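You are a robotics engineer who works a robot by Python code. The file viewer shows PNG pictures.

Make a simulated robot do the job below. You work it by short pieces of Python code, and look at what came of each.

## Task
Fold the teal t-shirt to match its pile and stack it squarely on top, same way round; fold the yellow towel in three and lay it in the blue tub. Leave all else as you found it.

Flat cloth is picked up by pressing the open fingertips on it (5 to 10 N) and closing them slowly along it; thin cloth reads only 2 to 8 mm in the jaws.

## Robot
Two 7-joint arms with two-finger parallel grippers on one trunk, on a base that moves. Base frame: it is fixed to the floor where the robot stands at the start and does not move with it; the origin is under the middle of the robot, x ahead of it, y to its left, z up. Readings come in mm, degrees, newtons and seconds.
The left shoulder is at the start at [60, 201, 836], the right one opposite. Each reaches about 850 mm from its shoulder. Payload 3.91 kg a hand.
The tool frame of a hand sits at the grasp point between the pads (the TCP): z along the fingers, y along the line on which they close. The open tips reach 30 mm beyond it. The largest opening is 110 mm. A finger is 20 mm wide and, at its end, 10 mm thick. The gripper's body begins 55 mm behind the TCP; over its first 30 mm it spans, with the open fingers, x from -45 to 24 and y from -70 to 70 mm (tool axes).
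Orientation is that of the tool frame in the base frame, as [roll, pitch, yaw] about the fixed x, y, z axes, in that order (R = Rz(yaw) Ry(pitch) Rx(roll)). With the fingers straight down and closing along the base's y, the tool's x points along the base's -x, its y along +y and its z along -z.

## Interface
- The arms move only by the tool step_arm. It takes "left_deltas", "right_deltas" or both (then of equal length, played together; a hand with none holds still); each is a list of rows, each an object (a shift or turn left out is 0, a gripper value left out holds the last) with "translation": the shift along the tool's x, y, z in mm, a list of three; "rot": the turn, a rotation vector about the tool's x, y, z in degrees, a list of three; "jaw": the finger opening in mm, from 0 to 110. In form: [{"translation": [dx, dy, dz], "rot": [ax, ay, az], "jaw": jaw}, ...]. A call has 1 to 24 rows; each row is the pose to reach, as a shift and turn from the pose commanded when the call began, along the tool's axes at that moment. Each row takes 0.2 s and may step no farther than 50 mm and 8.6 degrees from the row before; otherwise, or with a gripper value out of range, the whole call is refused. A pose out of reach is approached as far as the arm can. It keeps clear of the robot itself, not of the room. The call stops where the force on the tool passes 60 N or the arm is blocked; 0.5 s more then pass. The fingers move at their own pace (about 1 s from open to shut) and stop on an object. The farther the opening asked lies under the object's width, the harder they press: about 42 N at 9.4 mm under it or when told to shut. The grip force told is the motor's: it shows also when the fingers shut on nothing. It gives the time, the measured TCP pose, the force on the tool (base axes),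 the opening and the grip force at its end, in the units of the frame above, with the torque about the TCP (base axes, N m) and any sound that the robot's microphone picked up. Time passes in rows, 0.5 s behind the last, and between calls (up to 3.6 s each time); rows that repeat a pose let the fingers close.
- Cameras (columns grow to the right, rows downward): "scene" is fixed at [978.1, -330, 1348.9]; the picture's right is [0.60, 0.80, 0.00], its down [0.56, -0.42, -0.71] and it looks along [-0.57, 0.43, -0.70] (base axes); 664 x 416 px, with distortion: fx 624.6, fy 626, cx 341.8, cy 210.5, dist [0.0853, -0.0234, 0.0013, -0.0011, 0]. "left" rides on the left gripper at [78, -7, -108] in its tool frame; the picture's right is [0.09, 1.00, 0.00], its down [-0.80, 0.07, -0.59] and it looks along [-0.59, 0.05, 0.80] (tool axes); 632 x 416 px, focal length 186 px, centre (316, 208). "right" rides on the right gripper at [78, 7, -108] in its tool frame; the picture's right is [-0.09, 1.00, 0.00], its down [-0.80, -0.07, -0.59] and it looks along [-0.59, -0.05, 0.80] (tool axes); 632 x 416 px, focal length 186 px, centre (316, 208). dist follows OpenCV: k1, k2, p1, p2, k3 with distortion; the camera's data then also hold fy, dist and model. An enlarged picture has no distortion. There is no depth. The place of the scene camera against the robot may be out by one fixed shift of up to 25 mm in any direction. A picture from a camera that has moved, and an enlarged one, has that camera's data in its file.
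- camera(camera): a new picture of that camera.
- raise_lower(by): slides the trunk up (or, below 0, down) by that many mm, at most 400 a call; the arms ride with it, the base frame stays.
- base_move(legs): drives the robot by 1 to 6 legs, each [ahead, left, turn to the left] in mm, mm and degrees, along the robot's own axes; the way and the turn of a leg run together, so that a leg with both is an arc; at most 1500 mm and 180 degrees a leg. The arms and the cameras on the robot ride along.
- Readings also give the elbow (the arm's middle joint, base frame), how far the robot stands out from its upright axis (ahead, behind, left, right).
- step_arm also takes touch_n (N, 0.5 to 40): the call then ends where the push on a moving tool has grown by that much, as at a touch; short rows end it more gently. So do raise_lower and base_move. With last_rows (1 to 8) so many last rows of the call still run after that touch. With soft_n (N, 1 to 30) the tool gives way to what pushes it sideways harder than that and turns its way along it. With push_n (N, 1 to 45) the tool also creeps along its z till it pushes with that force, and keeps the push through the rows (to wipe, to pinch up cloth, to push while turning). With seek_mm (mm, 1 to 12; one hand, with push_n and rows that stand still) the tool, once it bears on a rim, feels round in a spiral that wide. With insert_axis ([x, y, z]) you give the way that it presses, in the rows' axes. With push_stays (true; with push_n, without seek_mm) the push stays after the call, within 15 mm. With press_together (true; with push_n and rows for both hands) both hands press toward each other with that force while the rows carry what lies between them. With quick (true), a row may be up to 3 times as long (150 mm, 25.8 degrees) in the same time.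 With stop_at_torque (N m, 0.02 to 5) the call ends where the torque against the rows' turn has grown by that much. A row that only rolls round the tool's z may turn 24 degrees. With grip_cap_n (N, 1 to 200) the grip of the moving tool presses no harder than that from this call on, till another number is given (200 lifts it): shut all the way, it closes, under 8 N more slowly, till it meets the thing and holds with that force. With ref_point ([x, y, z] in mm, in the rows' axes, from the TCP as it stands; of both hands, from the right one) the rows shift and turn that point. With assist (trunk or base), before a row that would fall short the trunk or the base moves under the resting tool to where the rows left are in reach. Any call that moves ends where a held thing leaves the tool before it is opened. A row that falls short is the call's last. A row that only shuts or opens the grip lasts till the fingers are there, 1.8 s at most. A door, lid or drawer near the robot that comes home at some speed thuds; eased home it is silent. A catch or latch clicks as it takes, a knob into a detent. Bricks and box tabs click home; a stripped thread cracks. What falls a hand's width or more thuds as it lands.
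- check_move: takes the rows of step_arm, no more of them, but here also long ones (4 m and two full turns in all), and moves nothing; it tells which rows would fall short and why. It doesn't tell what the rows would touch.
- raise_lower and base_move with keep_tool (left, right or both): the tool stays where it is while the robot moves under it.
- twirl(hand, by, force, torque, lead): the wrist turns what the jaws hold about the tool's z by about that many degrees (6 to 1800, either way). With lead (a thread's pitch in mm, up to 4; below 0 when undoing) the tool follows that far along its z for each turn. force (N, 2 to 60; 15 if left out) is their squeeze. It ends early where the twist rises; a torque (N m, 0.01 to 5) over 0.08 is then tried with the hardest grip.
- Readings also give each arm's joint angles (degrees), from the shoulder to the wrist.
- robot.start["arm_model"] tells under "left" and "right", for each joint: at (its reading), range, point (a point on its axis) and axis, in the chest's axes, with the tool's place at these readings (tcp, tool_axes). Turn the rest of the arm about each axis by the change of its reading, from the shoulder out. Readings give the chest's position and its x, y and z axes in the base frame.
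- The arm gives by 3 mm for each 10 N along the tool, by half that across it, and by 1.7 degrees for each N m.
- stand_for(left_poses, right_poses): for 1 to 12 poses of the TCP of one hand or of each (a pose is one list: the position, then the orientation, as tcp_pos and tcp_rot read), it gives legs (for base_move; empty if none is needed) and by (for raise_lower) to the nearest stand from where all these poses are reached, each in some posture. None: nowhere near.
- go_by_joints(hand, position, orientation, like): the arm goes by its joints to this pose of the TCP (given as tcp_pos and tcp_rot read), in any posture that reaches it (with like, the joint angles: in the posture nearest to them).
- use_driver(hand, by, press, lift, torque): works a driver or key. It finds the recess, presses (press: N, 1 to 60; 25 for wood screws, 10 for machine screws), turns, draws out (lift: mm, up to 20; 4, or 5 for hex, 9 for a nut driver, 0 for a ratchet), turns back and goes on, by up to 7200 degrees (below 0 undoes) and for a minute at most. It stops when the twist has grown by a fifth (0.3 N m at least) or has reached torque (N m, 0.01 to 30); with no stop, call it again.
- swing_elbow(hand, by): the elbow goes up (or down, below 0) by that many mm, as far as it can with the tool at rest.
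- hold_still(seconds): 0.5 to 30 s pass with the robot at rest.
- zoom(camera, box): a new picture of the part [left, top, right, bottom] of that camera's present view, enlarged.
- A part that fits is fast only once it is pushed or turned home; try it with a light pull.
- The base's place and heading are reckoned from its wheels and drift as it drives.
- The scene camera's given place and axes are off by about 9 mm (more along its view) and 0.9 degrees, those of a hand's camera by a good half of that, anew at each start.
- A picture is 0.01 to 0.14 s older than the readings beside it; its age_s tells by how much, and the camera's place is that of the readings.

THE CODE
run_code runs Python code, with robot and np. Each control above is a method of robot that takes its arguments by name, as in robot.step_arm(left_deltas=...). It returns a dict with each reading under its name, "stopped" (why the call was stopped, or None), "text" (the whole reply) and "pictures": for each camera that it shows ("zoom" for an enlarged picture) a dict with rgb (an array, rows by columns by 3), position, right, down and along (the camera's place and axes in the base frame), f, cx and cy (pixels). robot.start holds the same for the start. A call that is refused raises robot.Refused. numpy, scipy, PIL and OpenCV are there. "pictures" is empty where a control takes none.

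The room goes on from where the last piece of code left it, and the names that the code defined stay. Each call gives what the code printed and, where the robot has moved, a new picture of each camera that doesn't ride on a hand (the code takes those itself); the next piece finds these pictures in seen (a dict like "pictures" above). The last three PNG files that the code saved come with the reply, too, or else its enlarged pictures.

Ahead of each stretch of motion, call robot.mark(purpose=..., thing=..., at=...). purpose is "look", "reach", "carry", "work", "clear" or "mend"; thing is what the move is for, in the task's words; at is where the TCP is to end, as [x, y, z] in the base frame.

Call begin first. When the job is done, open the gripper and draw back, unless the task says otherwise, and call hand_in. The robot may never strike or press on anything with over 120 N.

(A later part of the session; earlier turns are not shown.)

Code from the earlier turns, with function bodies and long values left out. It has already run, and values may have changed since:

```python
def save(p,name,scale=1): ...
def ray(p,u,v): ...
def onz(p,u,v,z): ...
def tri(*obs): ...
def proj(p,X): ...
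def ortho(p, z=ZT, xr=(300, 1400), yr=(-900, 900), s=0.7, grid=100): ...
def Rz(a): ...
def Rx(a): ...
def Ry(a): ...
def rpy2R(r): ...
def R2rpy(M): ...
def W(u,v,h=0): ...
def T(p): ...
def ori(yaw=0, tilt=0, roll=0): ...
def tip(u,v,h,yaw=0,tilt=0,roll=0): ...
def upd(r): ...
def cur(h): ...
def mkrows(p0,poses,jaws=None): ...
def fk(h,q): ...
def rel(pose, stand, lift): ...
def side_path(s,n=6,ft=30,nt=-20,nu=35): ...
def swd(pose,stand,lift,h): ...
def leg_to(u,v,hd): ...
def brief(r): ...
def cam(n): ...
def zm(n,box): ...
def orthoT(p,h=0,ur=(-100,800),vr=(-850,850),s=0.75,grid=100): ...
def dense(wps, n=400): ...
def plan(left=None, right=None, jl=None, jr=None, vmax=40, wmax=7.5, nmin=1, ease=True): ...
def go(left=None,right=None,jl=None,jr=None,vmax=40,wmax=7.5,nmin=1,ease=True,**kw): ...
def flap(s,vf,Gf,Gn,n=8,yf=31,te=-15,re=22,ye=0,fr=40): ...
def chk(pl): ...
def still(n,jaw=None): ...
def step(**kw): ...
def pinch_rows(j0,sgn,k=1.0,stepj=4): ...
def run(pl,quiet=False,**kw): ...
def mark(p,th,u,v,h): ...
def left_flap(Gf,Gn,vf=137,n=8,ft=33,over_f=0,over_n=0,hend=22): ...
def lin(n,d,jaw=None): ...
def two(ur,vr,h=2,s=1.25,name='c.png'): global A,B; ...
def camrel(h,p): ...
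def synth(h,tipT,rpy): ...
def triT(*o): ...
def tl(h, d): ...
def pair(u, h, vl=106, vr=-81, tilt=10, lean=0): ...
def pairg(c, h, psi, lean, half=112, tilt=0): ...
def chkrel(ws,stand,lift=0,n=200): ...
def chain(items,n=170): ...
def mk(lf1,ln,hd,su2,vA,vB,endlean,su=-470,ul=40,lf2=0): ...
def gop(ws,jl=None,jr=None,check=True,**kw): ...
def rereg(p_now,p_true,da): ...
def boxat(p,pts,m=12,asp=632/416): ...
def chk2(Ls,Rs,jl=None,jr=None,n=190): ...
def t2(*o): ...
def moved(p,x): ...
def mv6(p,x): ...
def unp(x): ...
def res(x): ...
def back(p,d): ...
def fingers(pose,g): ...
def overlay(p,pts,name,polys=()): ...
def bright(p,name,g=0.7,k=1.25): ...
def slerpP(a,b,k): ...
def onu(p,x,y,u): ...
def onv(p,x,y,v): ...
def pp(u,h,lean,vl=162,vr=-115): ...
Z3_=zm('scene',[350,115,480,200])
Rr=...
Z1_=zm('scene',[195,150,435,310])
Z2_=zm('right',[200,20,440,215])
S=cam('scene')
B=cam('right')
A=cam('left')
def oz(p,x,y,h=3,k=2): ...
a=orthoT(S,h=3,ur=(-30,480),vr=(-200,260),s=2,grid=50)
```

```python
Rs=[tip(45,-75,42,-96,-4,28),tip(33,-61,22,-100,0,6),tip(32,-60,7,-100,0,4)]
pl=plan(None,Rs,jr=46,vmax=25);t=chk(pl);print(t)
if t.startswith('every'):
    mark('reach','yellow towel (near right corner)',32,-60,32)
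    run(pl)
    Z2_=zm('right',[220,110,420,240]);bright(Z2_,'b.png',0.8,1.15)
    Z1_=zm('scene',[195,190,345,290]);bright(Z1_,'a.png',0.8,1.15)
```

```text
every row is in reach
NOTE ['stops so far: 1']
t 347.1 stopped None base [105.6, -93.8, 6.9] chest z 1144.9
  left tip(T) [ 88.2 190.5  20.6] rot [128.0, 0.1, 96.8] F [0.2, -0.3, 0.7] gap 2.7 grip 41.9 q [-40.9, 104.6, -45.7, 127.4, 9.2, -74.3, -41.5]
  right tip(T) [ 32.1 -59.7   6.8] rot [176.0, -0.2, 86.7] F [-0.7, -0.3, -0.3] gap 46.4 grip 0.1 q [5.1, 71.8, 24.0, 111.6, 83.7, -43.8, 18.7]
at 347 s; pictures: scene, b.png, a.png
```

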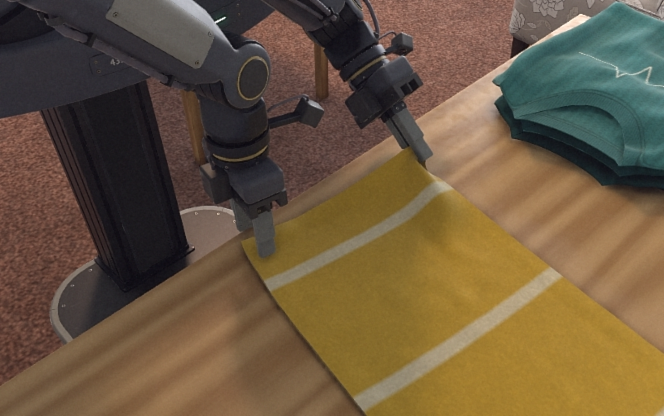

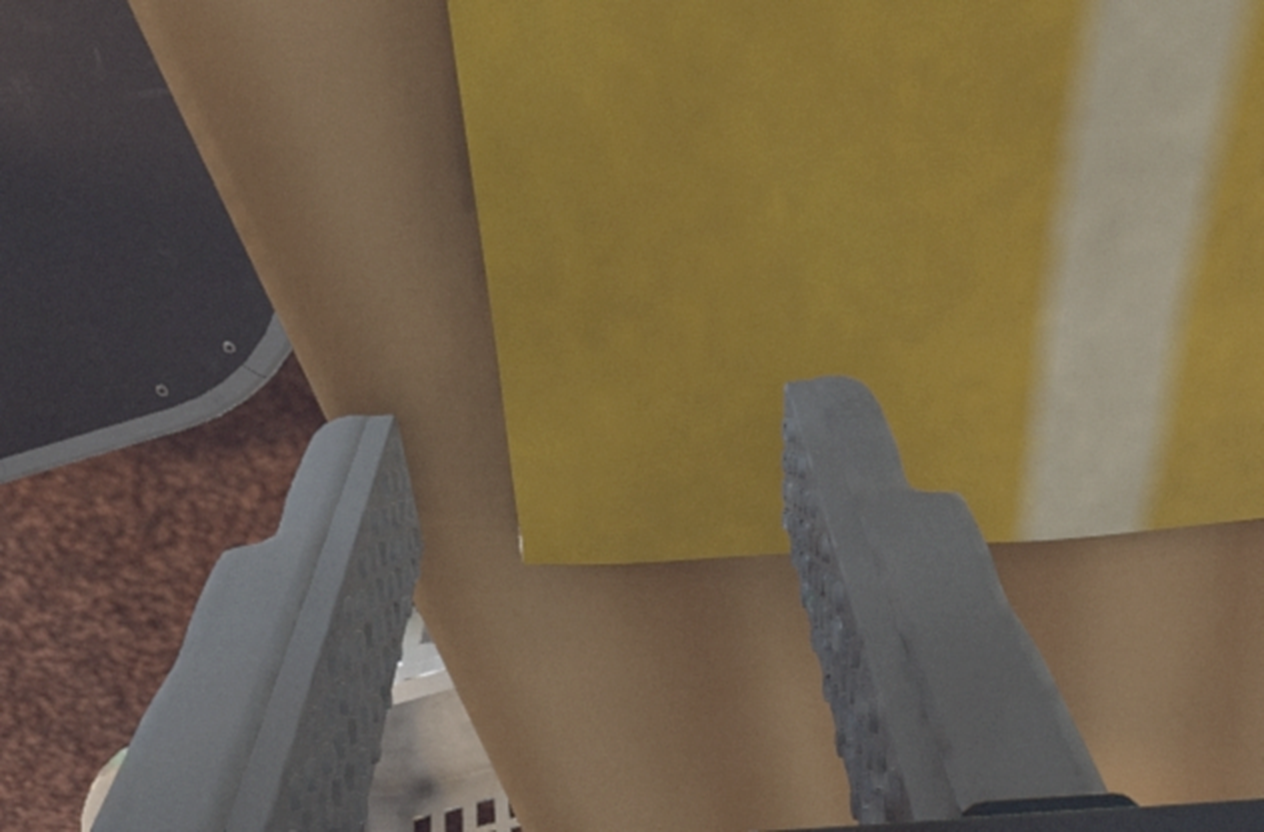

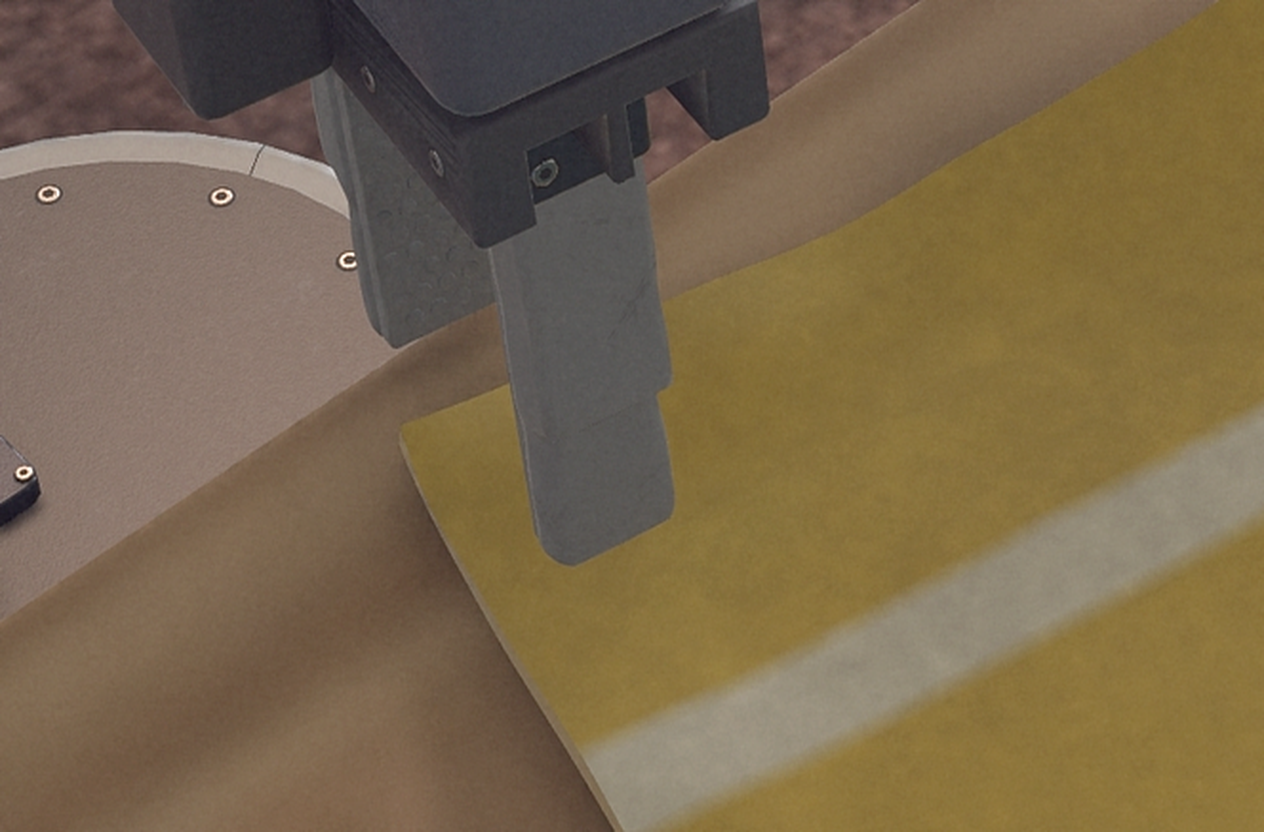

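```python
print(tl('right',(1,0,0)).round(2))
mark('reach','yellow towel (pinch the near right corner)',52,-63,30)
r=step(right_deltas=still(4)+pinch_rows(46,1),push_n=7)
Z2_=zm('right',[220,110,420,240]);bright(Z2_,'b.png',0.8,1.15)
Z1_=zm('scene',[195,190,345,290]);bright(Z1_,'a.png',0.8,1.15)
```

```text
[0.18 0.98 0.07]
NOTE ['left_mean force: [0.05, -0.32, 0.56]', 'right_mean force: [-2.72, 0.19, 6.71]', 'stops so far: 1']
t 350.6 stopped None base [105.6, -93.8, 6.9] chest z 1144.9
  left tip(T) [ 88.  190.6  20.6] rot [128.0, 0.1, 96.8] F [0.0, -0.2, 0.5] gap 2.7 grip 42.2 q [-40.9, 104.6, -45.7, 127.4, 9.2, -74.2, -41.5]
  right tip(T) [ 53.1 -63.1  -0.6] rot [176.0, -0.1, 86.6] F [-2.6, 0.4, 6.9] gap 4.1 grip 41.9 q [5.8, 72.8, 23.5, 107.4, 86.2, -43.2, 13.5]
at 351 s; pictures: scene, b.png, a.png
```

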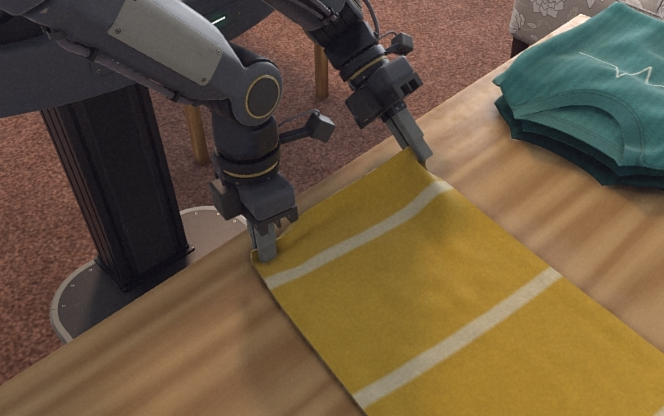

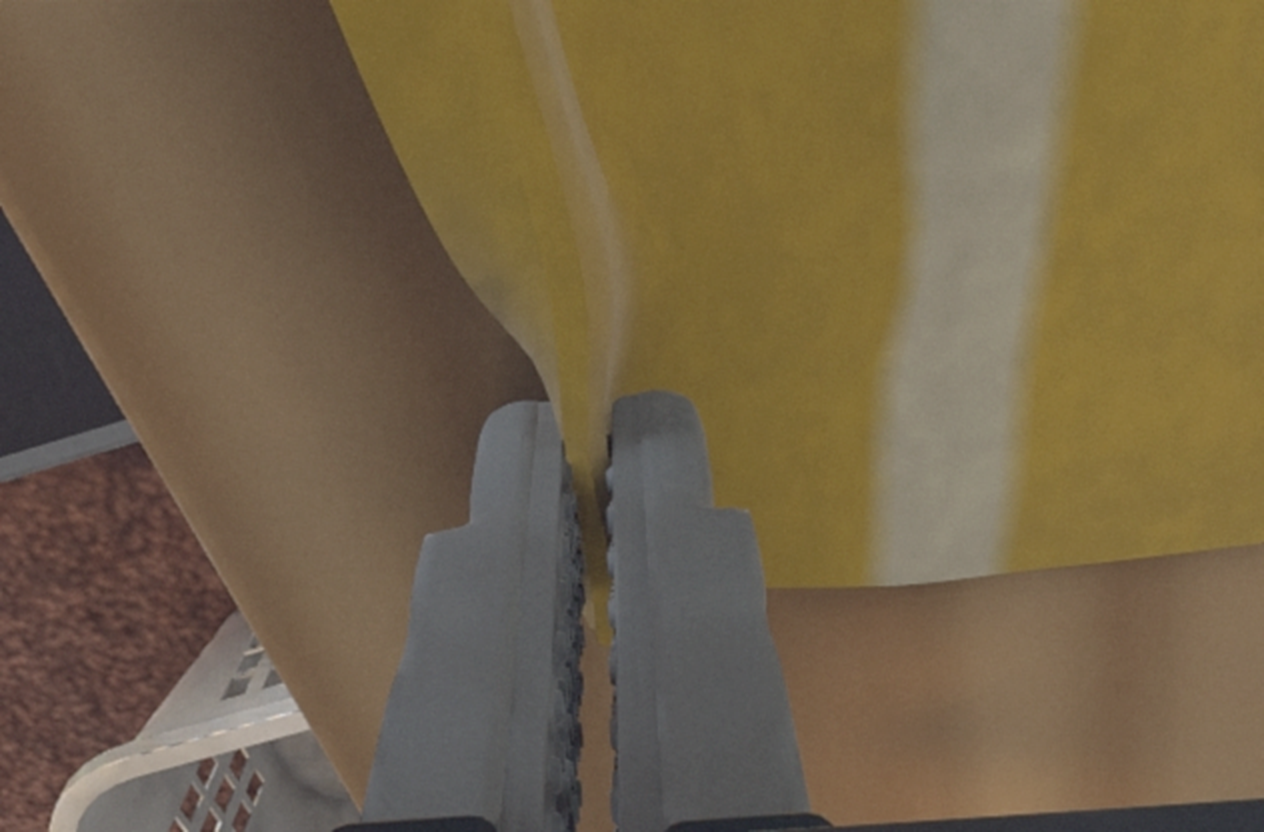

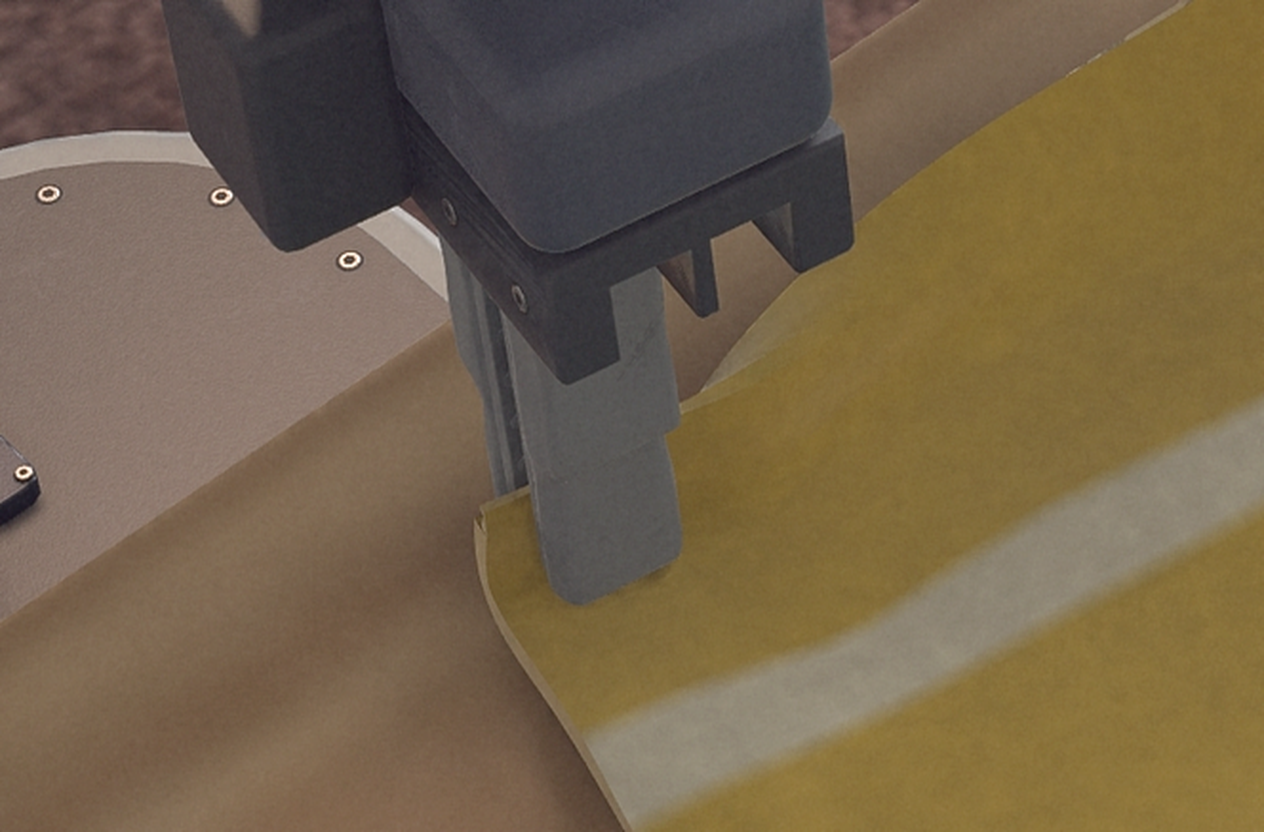

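```python
TW={'o':np.array([292.,30.]),'a':-7.7}
def ab(a,b):
    c,s=np.cos(np.radians(TW['a'])),np.sin(np.radians(TW['a']));return TW['o']+np.array([c*a-s*b,s*a+c*b])
def toab(p):
    c,s=np.cos(np.radians(TW['a'])),np.sin(np.radians(TW['a']));d=np.array(p[:2])-TW['o'];return np.array([c*d[0]+s*d[1],-s*d[0]+c*d[1]]).round(1)
def pt_(al,ar,hl,hr,ll,lr,bl=134,br=-134):
    y=TW['a']-90;return tip(*ab(al,bl),hl,y,0,ll),tip(*ab(ar,br),hr,y,0,lr)
print(toab((88,190)),toab((53,-63)))
f1=[pt_(-215,-208,55,42,40,8,132,-127),pt_(-160,-160,112,98,20,8),pt_(-70,-80,135,118,0,0)]
f2=[pt_(5,-10,100,90,-22,-22),pt_(52,33,52,50,-42,-42),pt_(70,49,24,24,-52,-52)]
for bu in(-85,-70):
    st=(bu,30+0.135*(292-bu),-7.7)
    print(bu,chain([(w,(-355,0,0),0) for w in f1]+[(f1[-1],(-220,40,-4),0),(f1[-1],st,0)]+[(w,st,0) for w in f2]+[(pt_(250,250,60,60,-10,-10),st,0),(pt_(255,255,0,0,-4,-4),st,0)]))
```

```text
[-223.6  131.2] [-224.4 -124.2]
-85 every row is in reach
-70 every row is in reach
at 351 s; pictures: scene
```

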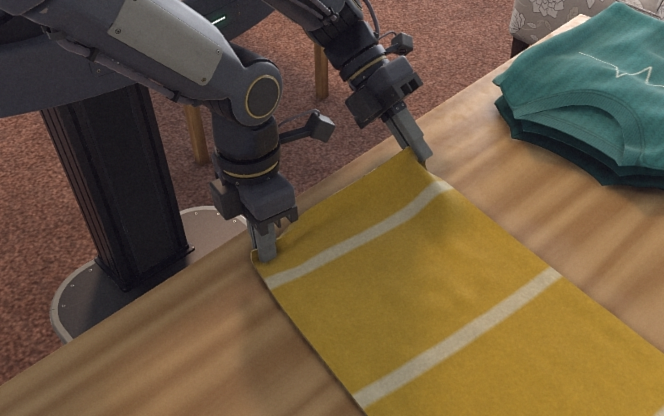

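```python
f1=[pt_(-215,-208,55,42,40,8,132,-126),pt_(-160,-160,112,98,20,8,133,-129),pt_(-70,-80,135,118,0,0,133,-131)]
mark('work','yellow towel (fold the near third over)',*ab(-70,133),165)
r=gop(f1,vmax=25)
r=upd(robot.base_move(legs=[leg_to(-85,81,-7.7)],keep_tool='both'));brief(r)
two((100,700),(-250,300),3,1.5);A1,B1=A,B
```

```text
NOTE ['stops so far: 1']
t 353.3 stopped None base [105.6, -93.8, 6.9] chest z 1145.9
  left tip(T) [241.1 170.5 135.9] rot [179.8, -0.3, 88.9] F [-0.7, -2.4, -1.0] gap 2.7 grip 41.3 q [-34.5, 80.1, -71.0, 71.4, -124.3, -65.0, 55.0]
  right tip(T) [195.4 -88.7 116.2] rot [-180.0, -0.2, 89.1] F [-0.3, 2.9, -0.3] gap 3.8 grip 42.1 q [10.1, 66.0, 36.2, 80.4, 117.1, -63.0, -32.0]
t 359.6 stopped None base [355.3, 19.2, -1.0] chest z 1145.6
  left tip(T) [241.8 169.8 136.1] rot [179.5, -0.1, 88.8] F [-0.3, -2.1, -0.9] gap 2.7 grip 42.2 q [-67.6, 66.4, -66.4, 133.3, -107.3, -40.3, 39.4]
  right tip(T) [195.7 -89.7 116.6] rot [179.9, 0.0, 89.1] F [-0.7, 3.1, 0.2] gap 3.8 grip 42.1 q [15.8, 46.5, 32.9, 134.5, 98.0, -43.6, -0.9]
at 360 s; pictures: scene, c.png
```

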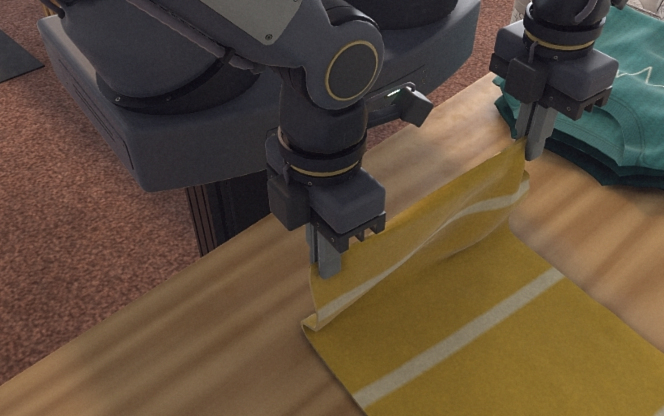

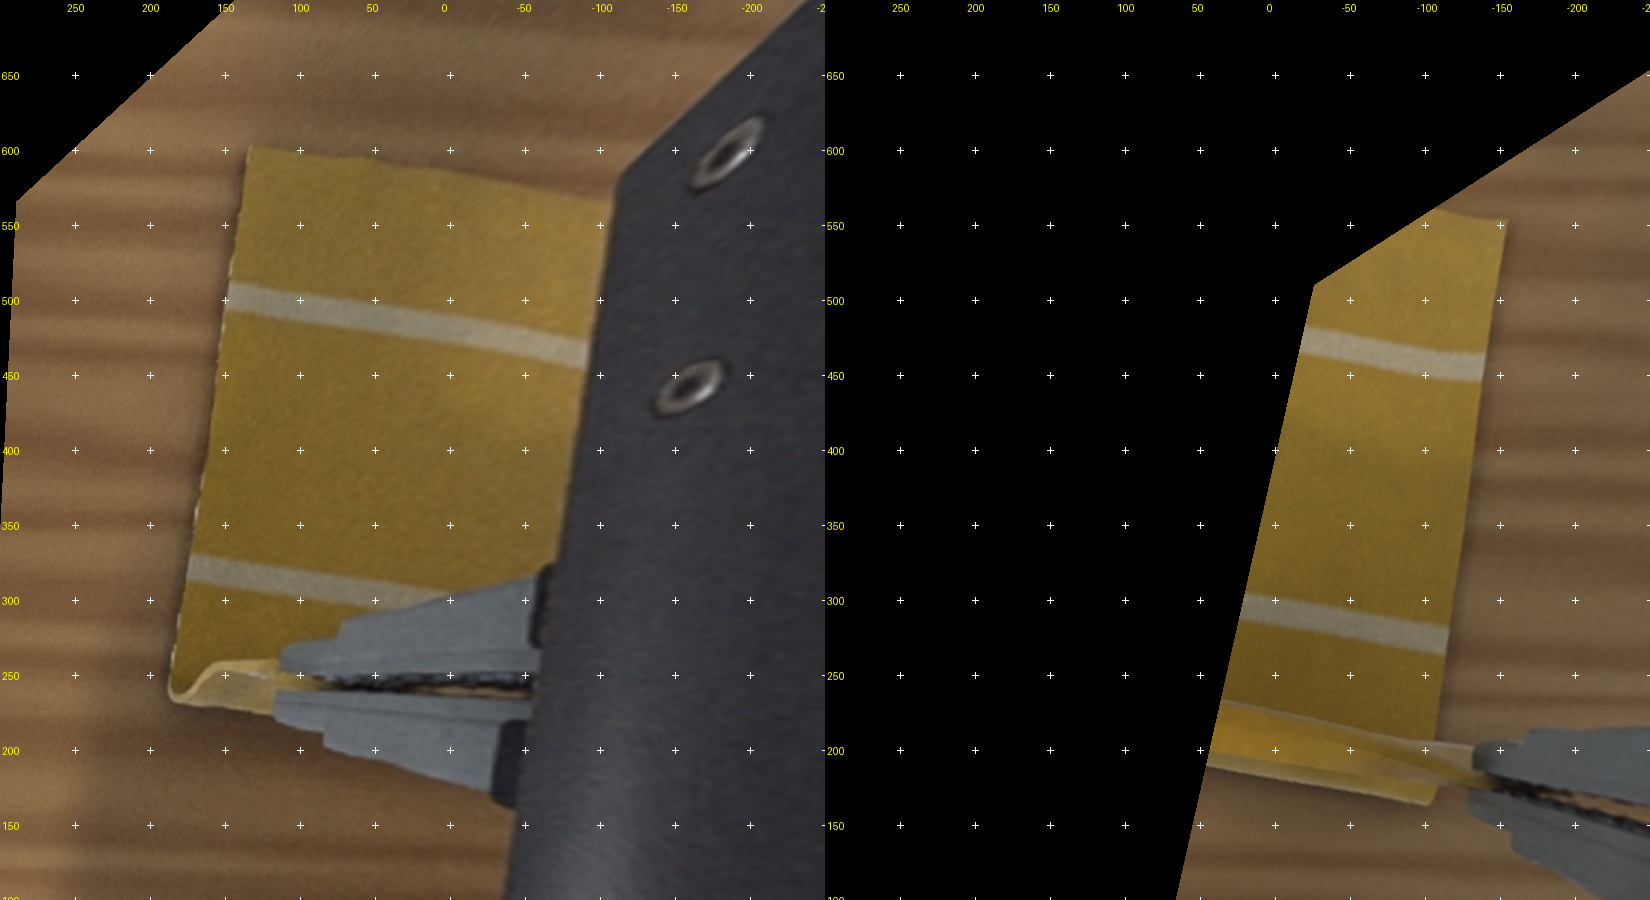

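```python
TW={'o':np.array([295.,30.]),'a':-8.2}
f2=[pt_(5,-10,100,90,-22,-22,131,-130),pt_(54,35,52,50,-42,-42,131,-130),pt_(72,52,25,25,-50,-50,131,-130)]
mark('work','yellow towel (fold the near third over)',*ab(95,131),44)
r=gop(f2,vmax=20)
two((100,700),(-250,300),10,1.5)
```

```text
NOTE ['stops so far: 1']
t 362.6 stopped None base [355.2, 19.1, -1.0] chest z 1145.6
  left tip(T) [384.6 149.6  24.9] rot [-130.2, -0.1, 88.4] F [0.1, 0.8, -1.2] gap 2.7 grip 41.9 q [-16.9, 102.1, -60.5, 38.7, -136.7, -105.9, 81.1]
  right tip(T) [ 328.  -105.2   24.7] rot [-130.2, -0.2, 88.8] F [-0.9, 1.9, -0.5] gap 3.8 grip 41.8 q [13.3, 92.1, 32.4, 48.3, 137.2, -101.4, -62.3]
at 363 s; pictures: scene, c.png
```

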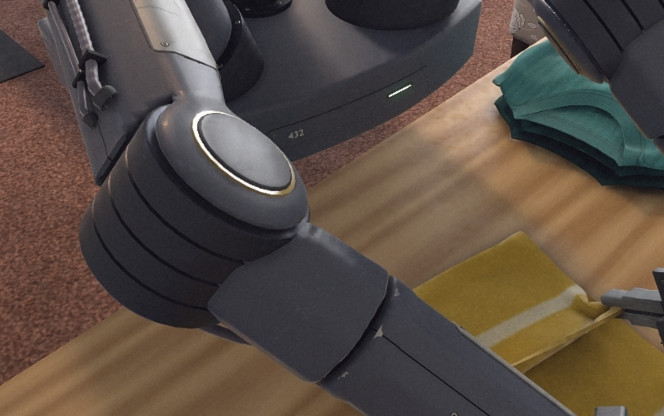

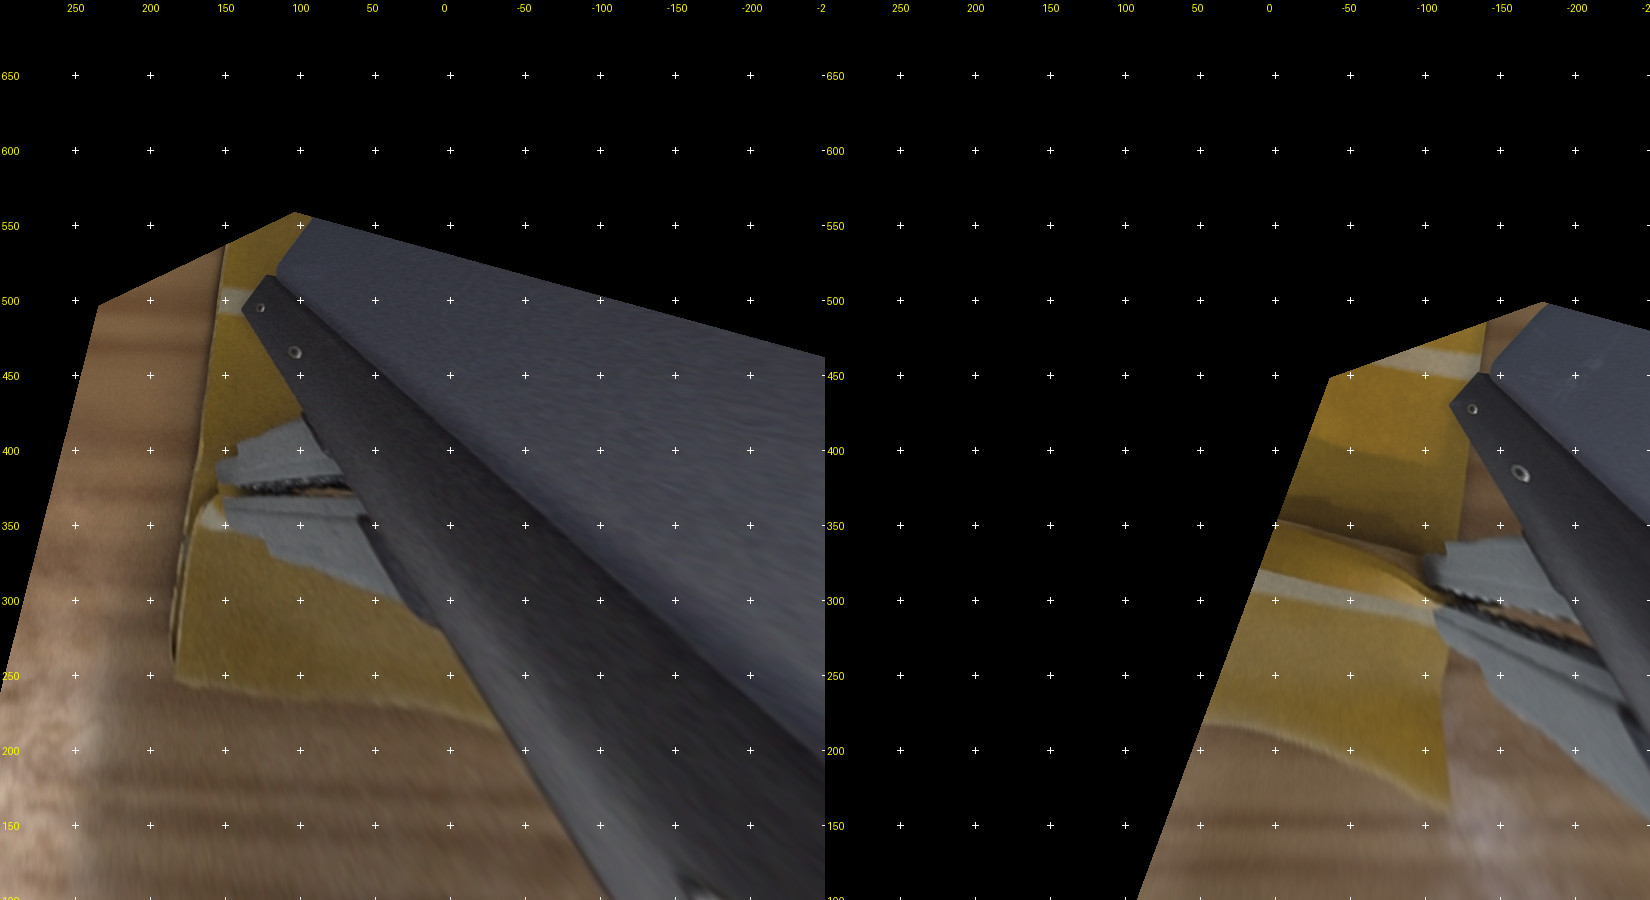

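```python
Z2_=zm('right',[90,0,400,220]);bright(Z2_,'b.png',0.8,1.15)
Z1_=zm('left',[130,60,380,230]);bright(Z1_,'a.png',0.8,1.15)
Z3_=zm('scene',[400,210,664,400]);bright(Z3_,'c.png',0.8,1.15)
print(T(Z2_['position']),T(Z1_['position']))
```

```text
[447.50007581 -43.74207158 109.5       ] [495.0691513  211.52720401 118.9       ]
at 363 s; pictures: b.png, a.png, c.png
```

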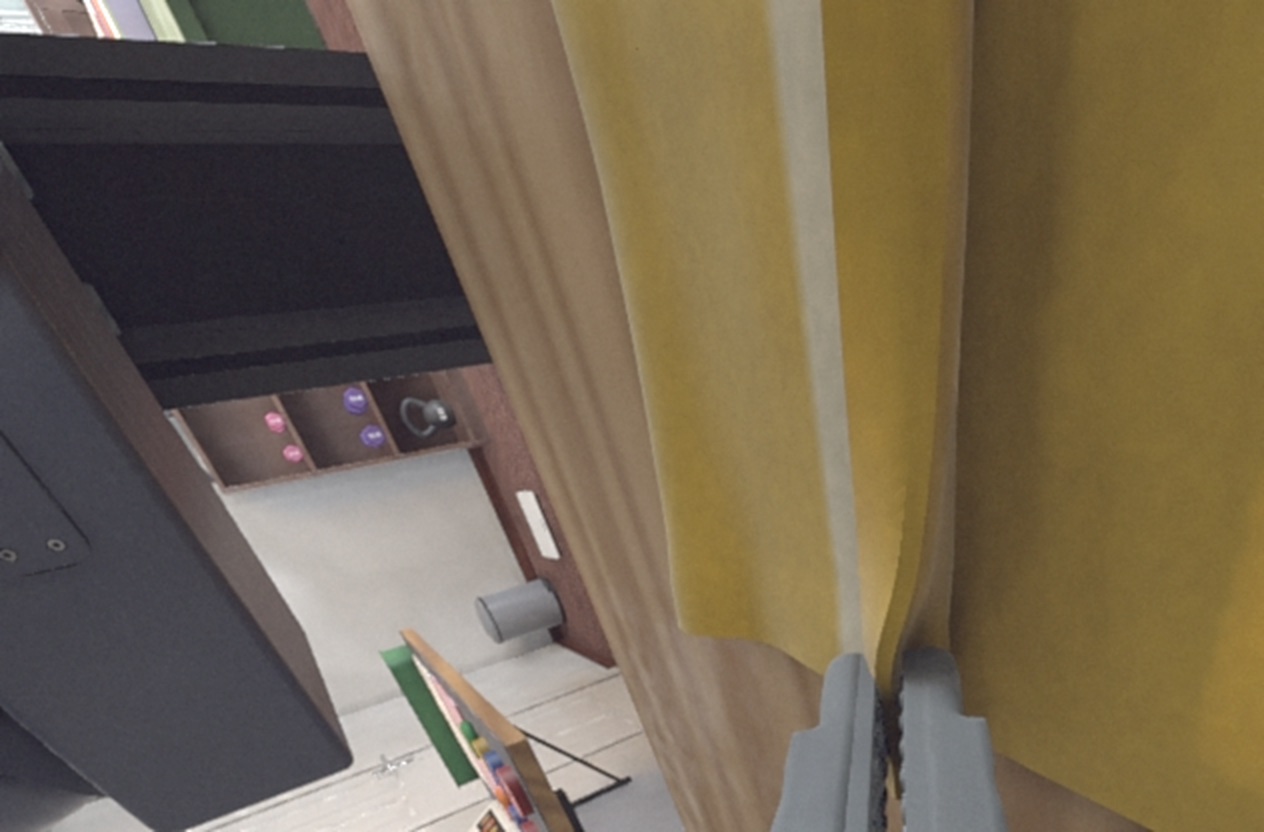

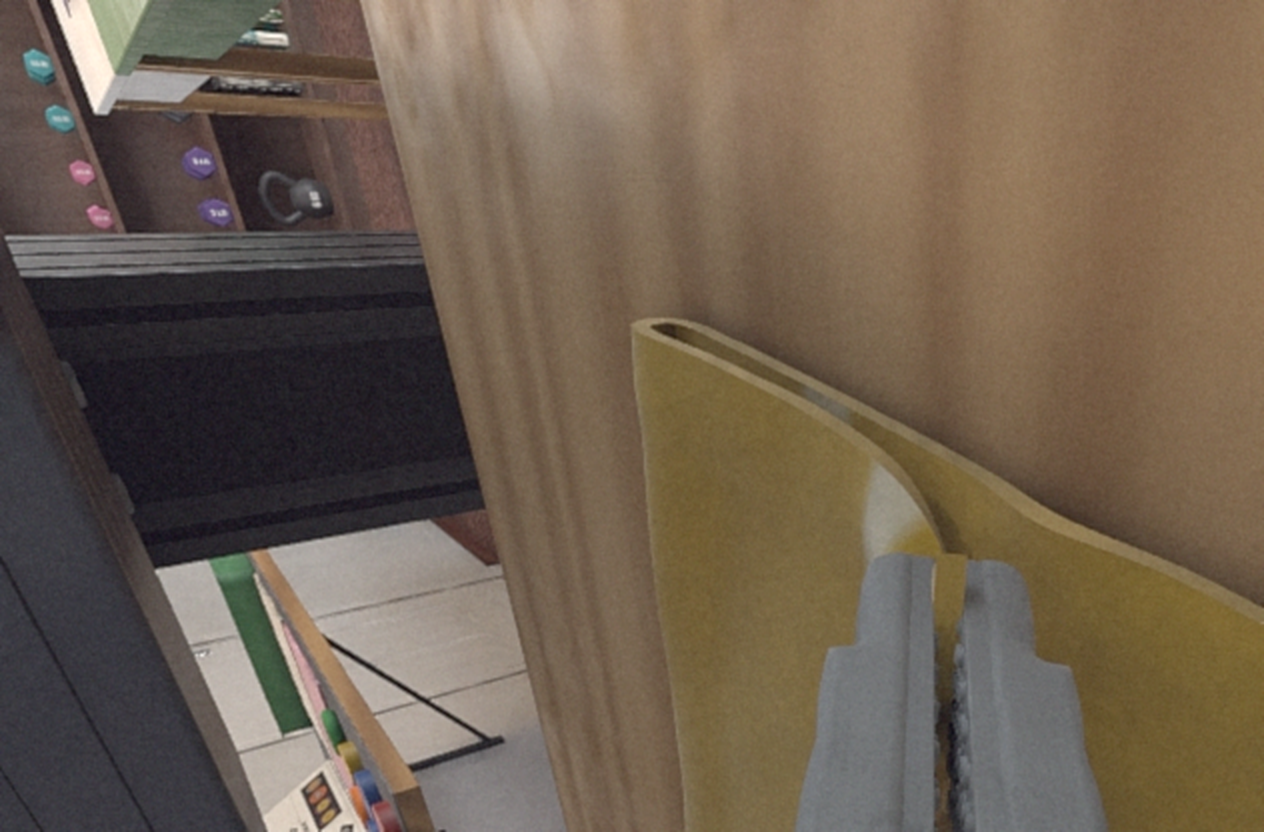

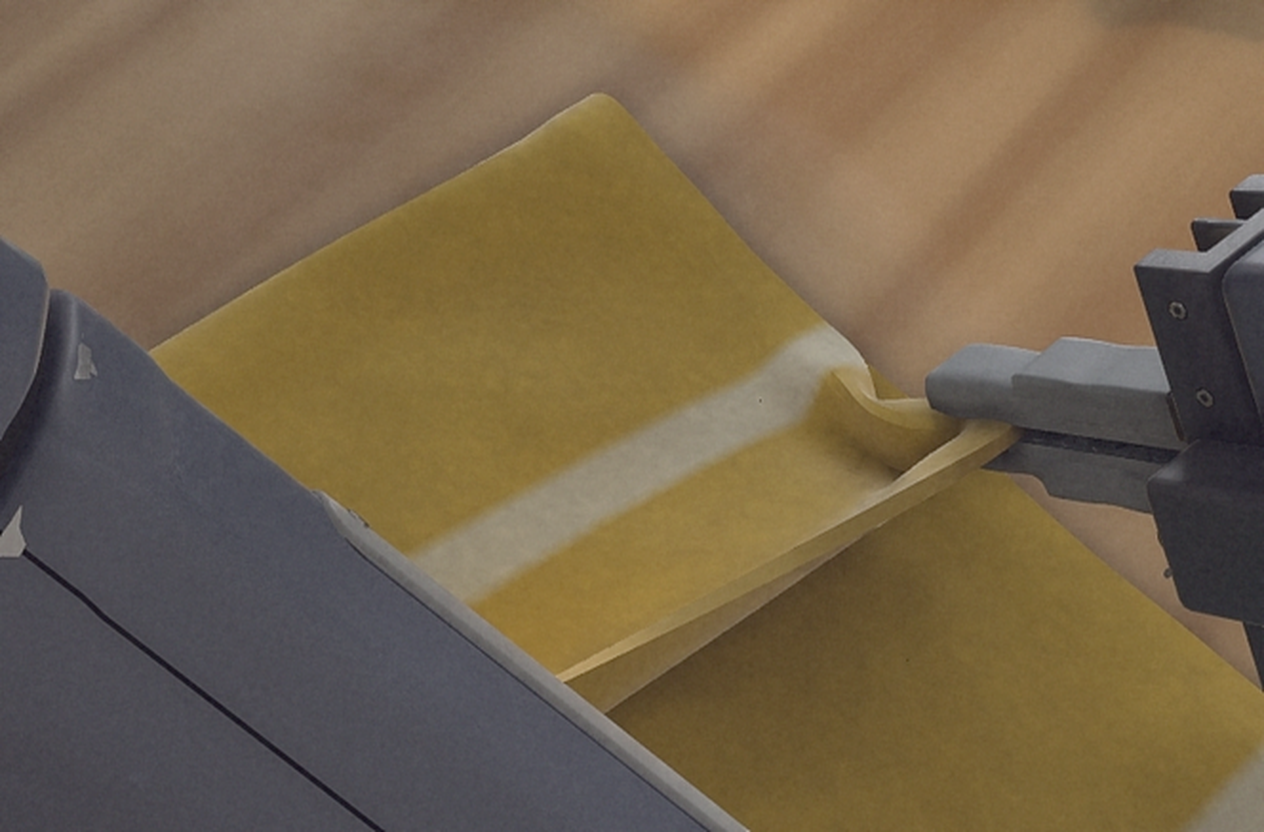

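```python
def sa(p):  # along-coordinate, in scene-camera terms, from the middle stripe
    d=np.array(p[:2])-np.array([293.5,36]);c,s=np.cos(np.radians(-7.5)),np.sin(np.radians(-7.5));return np.array([c*d[0]+s*d[1],-s*d[0]+c*d[1]]).round(1)
for n,(x,y),h in[('fold L',(600,95),10),('fold',(400,210),10),('fold',(160,345),10),('stripe near',(415,553),9),('stripe far',(472,603),10),('stripe near L',(820,325),12),('stripe far',(800,420),12),('stripe near',(740,383),11),('s3',(1225,790),3),('s3',(1262,748),3),('edge',(565,682),35),('edge',(1000,425),35)]:
    print(n,sa(oz(Z3_,x,y,h)))
```

```text
fold L [-70.6 151.3]
fold [-72.9  73.6]
fold [-76.2 -11. ]
stripe near [10.3 -2.3]
stripe far [29.3 -1.9]
stripe near L [ 23.3 133.7]
stripe far [ 40.8 104.7]
stripe near [ 23.2 102.3]
s3 [167.  107.6]
s3 [165.6 124.4]
edge [ 66.1 -15. ]
edge [ 79.  125.3]
at 363 s; pictures: none, as the robot has not moved
```

```python
f3=[pt_(30,18,75,68,-35,-35,131,-130),pt_(-50,-45,122,108,-12,-12,131,-130),pt_(-8,-8,92,86,-28,-28,131,-130),pt_(36,32,50,50,-44,-44,131,-130),pt_(52,49,25,25,-50,-50,131,-130)]
mark('mend','yellow towel (set the first fold square)',*ab(75,131),44)
r=gop(f3,vmax=25)
Z3_=zm('scene',[400,210,664,400]);bright(Z3_,'c.png',0.8,1.15)
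two((100,560),(-250,300),10,1.5,'b.png')
```

```text
NOTE ['stops so far: 1']
t 366.2 stopped None base [355.2, 19.1, -1.0] chest z 1145.6
  left tip(T) [365.8 151.8  24.4] rot [-130.2, 0.0, 89.0] F [0.1, 1.2, -0.8] gap 2.7 grip 41.6 q [-20.1, 100.6, -59.1, 47.1, -137.2, -102.1, 78.6]
  right tip(T) [ 325.  -105.8   25.4] rot [-129.9, 0.2, 88.4] F [-0.9, 1.0, -0.1] gap 3.8 grip 41.5 q [13.5, 91.8, 32.2, 49.1, 137.5, -101.2, -61.6]
at 366 s; pictures: scene, c.png, b.png
```

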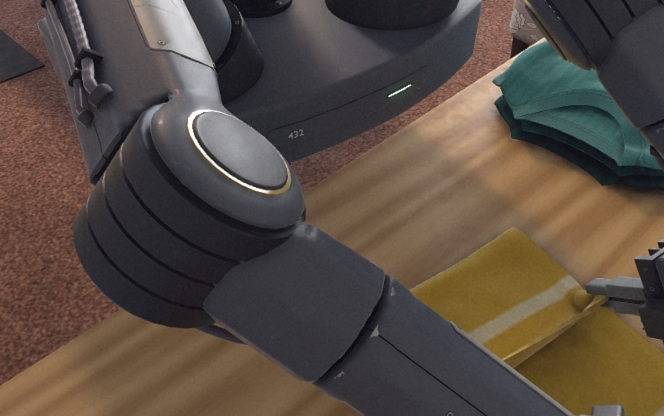

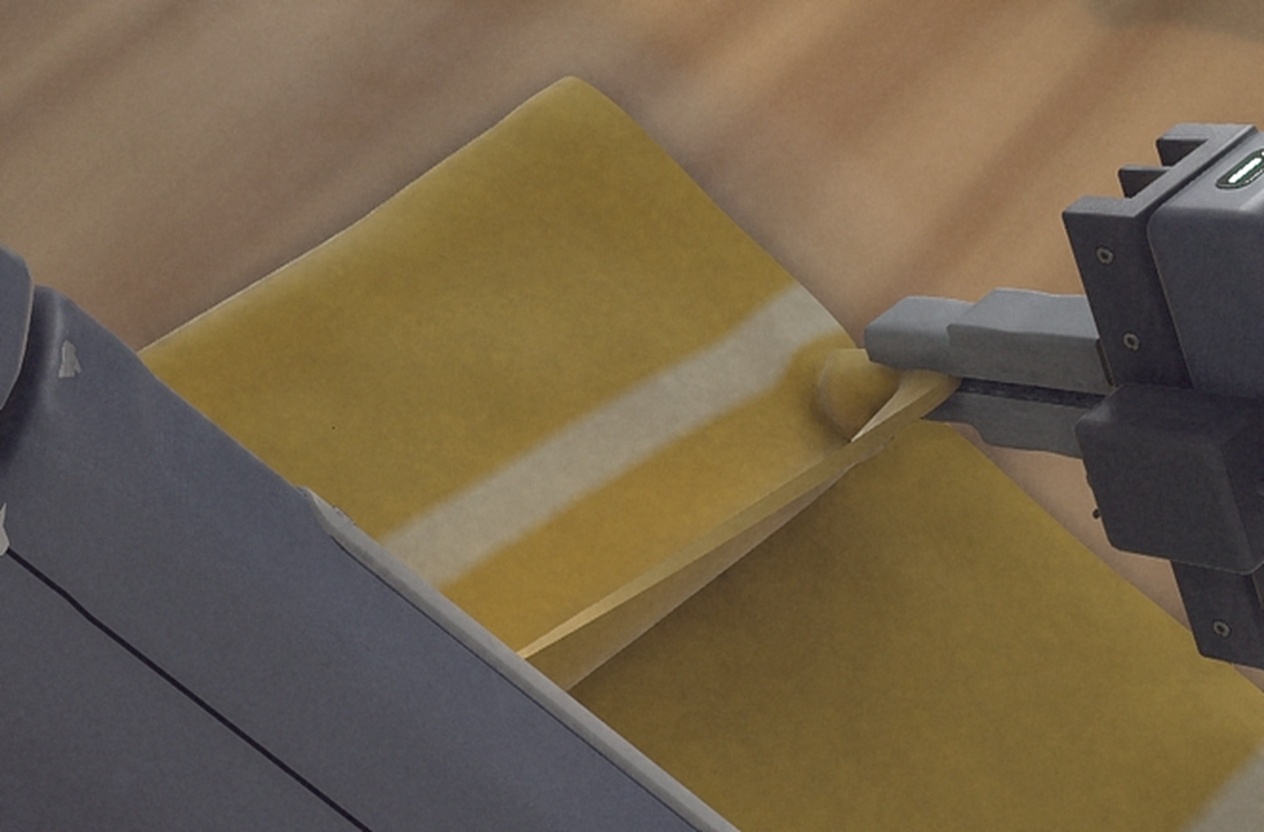

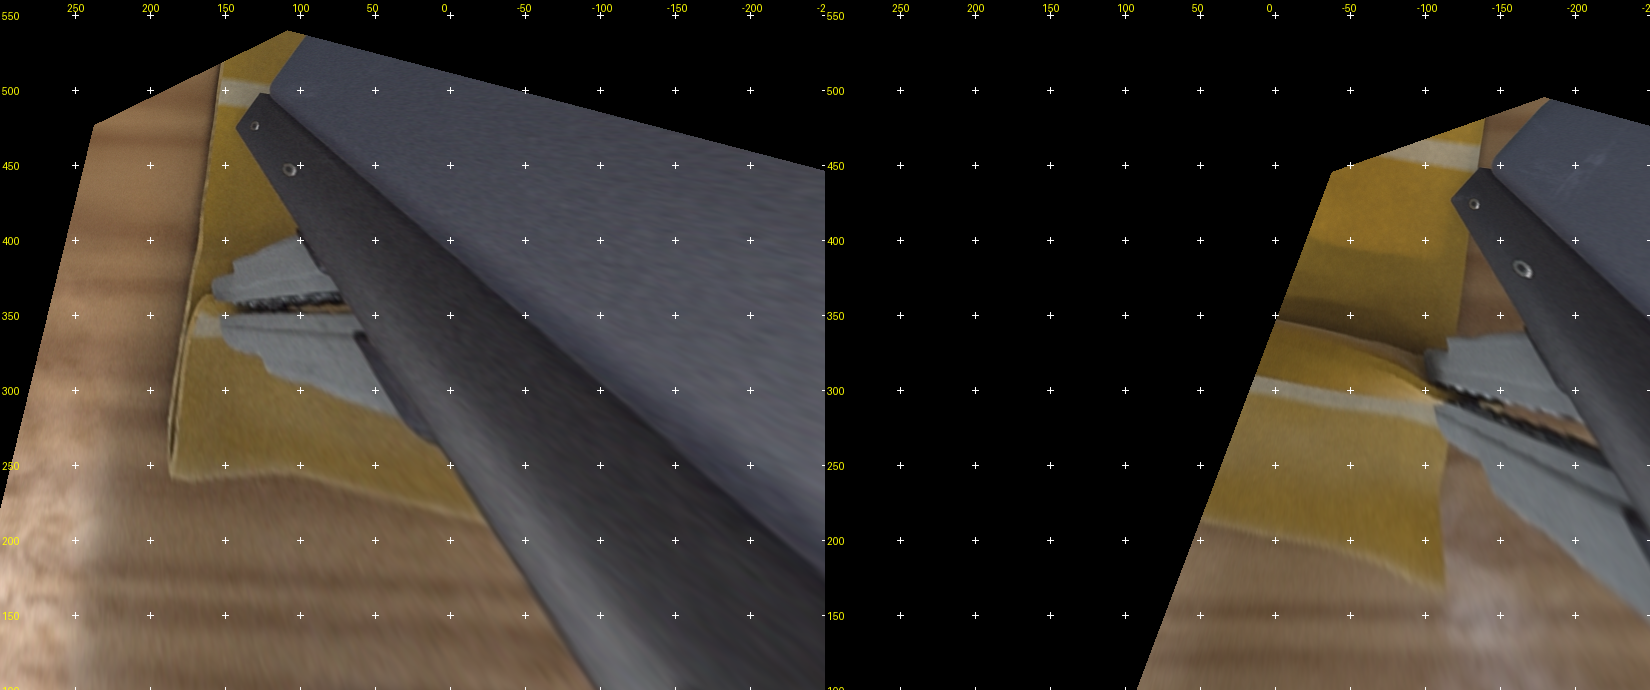

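```python
mark('clear','yellow towel (near third)',*ab(130,133),65)
ws=[pt_(52,49,28,28,-50,-50,131,-130),pt_(58,55,32,32,-50,-50,132,-131),pt_(85,82,33,33,-50,-50,134,-133),pt_(118,115,40,40,-44,-44,134,-133)]
r=gop(ws,jl=[20,32,34,34],jr=[20,32,34,34],nmin=8,vmax=15)
mark('reach','yellow towel (far corners)',*ab(265,133),60)
ws=[pt_(200,198,55,55,-20,-20,134,-133),pt_(266,262,32,32,-4,-4,133,-133)]
r=gop(ws,jl=44,jr=44)
two((150,700),(-250,300),3,1.5,'b.png')
a=orthoT(cam('scene'),h=10,ur=(100,480),vr=(-200,260),s=2,grid=50);a.save('c.png')
```

```text
NOTE ['stops so far: 1']
t 368.7 stopped None base [355.2, 19.1, -1.0] chest z 1145.6
  left tip(T) [431.5 145.8  39.9] rot [-135.6, 0.3, 88.4] F [0.3, 1.6, -1.0] gap 33.5 grip 0.0 q [-11.7, 101.2, -60.8, 25.8, -136.8, -108.7, 85.6]
  right tip(T) [ 390.  -118.    39.6] rot [-136.0, 0.1, 88.7] F [-0.9, 0.0, -0.3] gap 32.7 grip 0.1 q [7.8, 94.9, 32.9, 30.8, 134.9, -106.8, -69.6]
NOTE ['stops so far: 1']
t 371.2 stopped None base [355.2, 19.1, -1.0] chest z 1141.1
  left tip(T) [576.5 123.3  32.7] rot [-175.9, 0.0, 88.5] F [-0.3, 0.7, 0.0] gap 43.5 grip 0.1 q [-18.4, 94.5, -64.1, 36.0, -130.5, -71.1, 81.6]
  right tip(T) [ 534.4 -139.5   31.6] rot [-175.9, 0.0, 88.6] F [-0.5, 0.1, -0.2] gap 43.7 grip 0.0 q [7.0, 85.4, 29.7, 39.6, 126.0, -70.7, -66.4]
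at 371 s; pictures: scene, b.png, c.png
```

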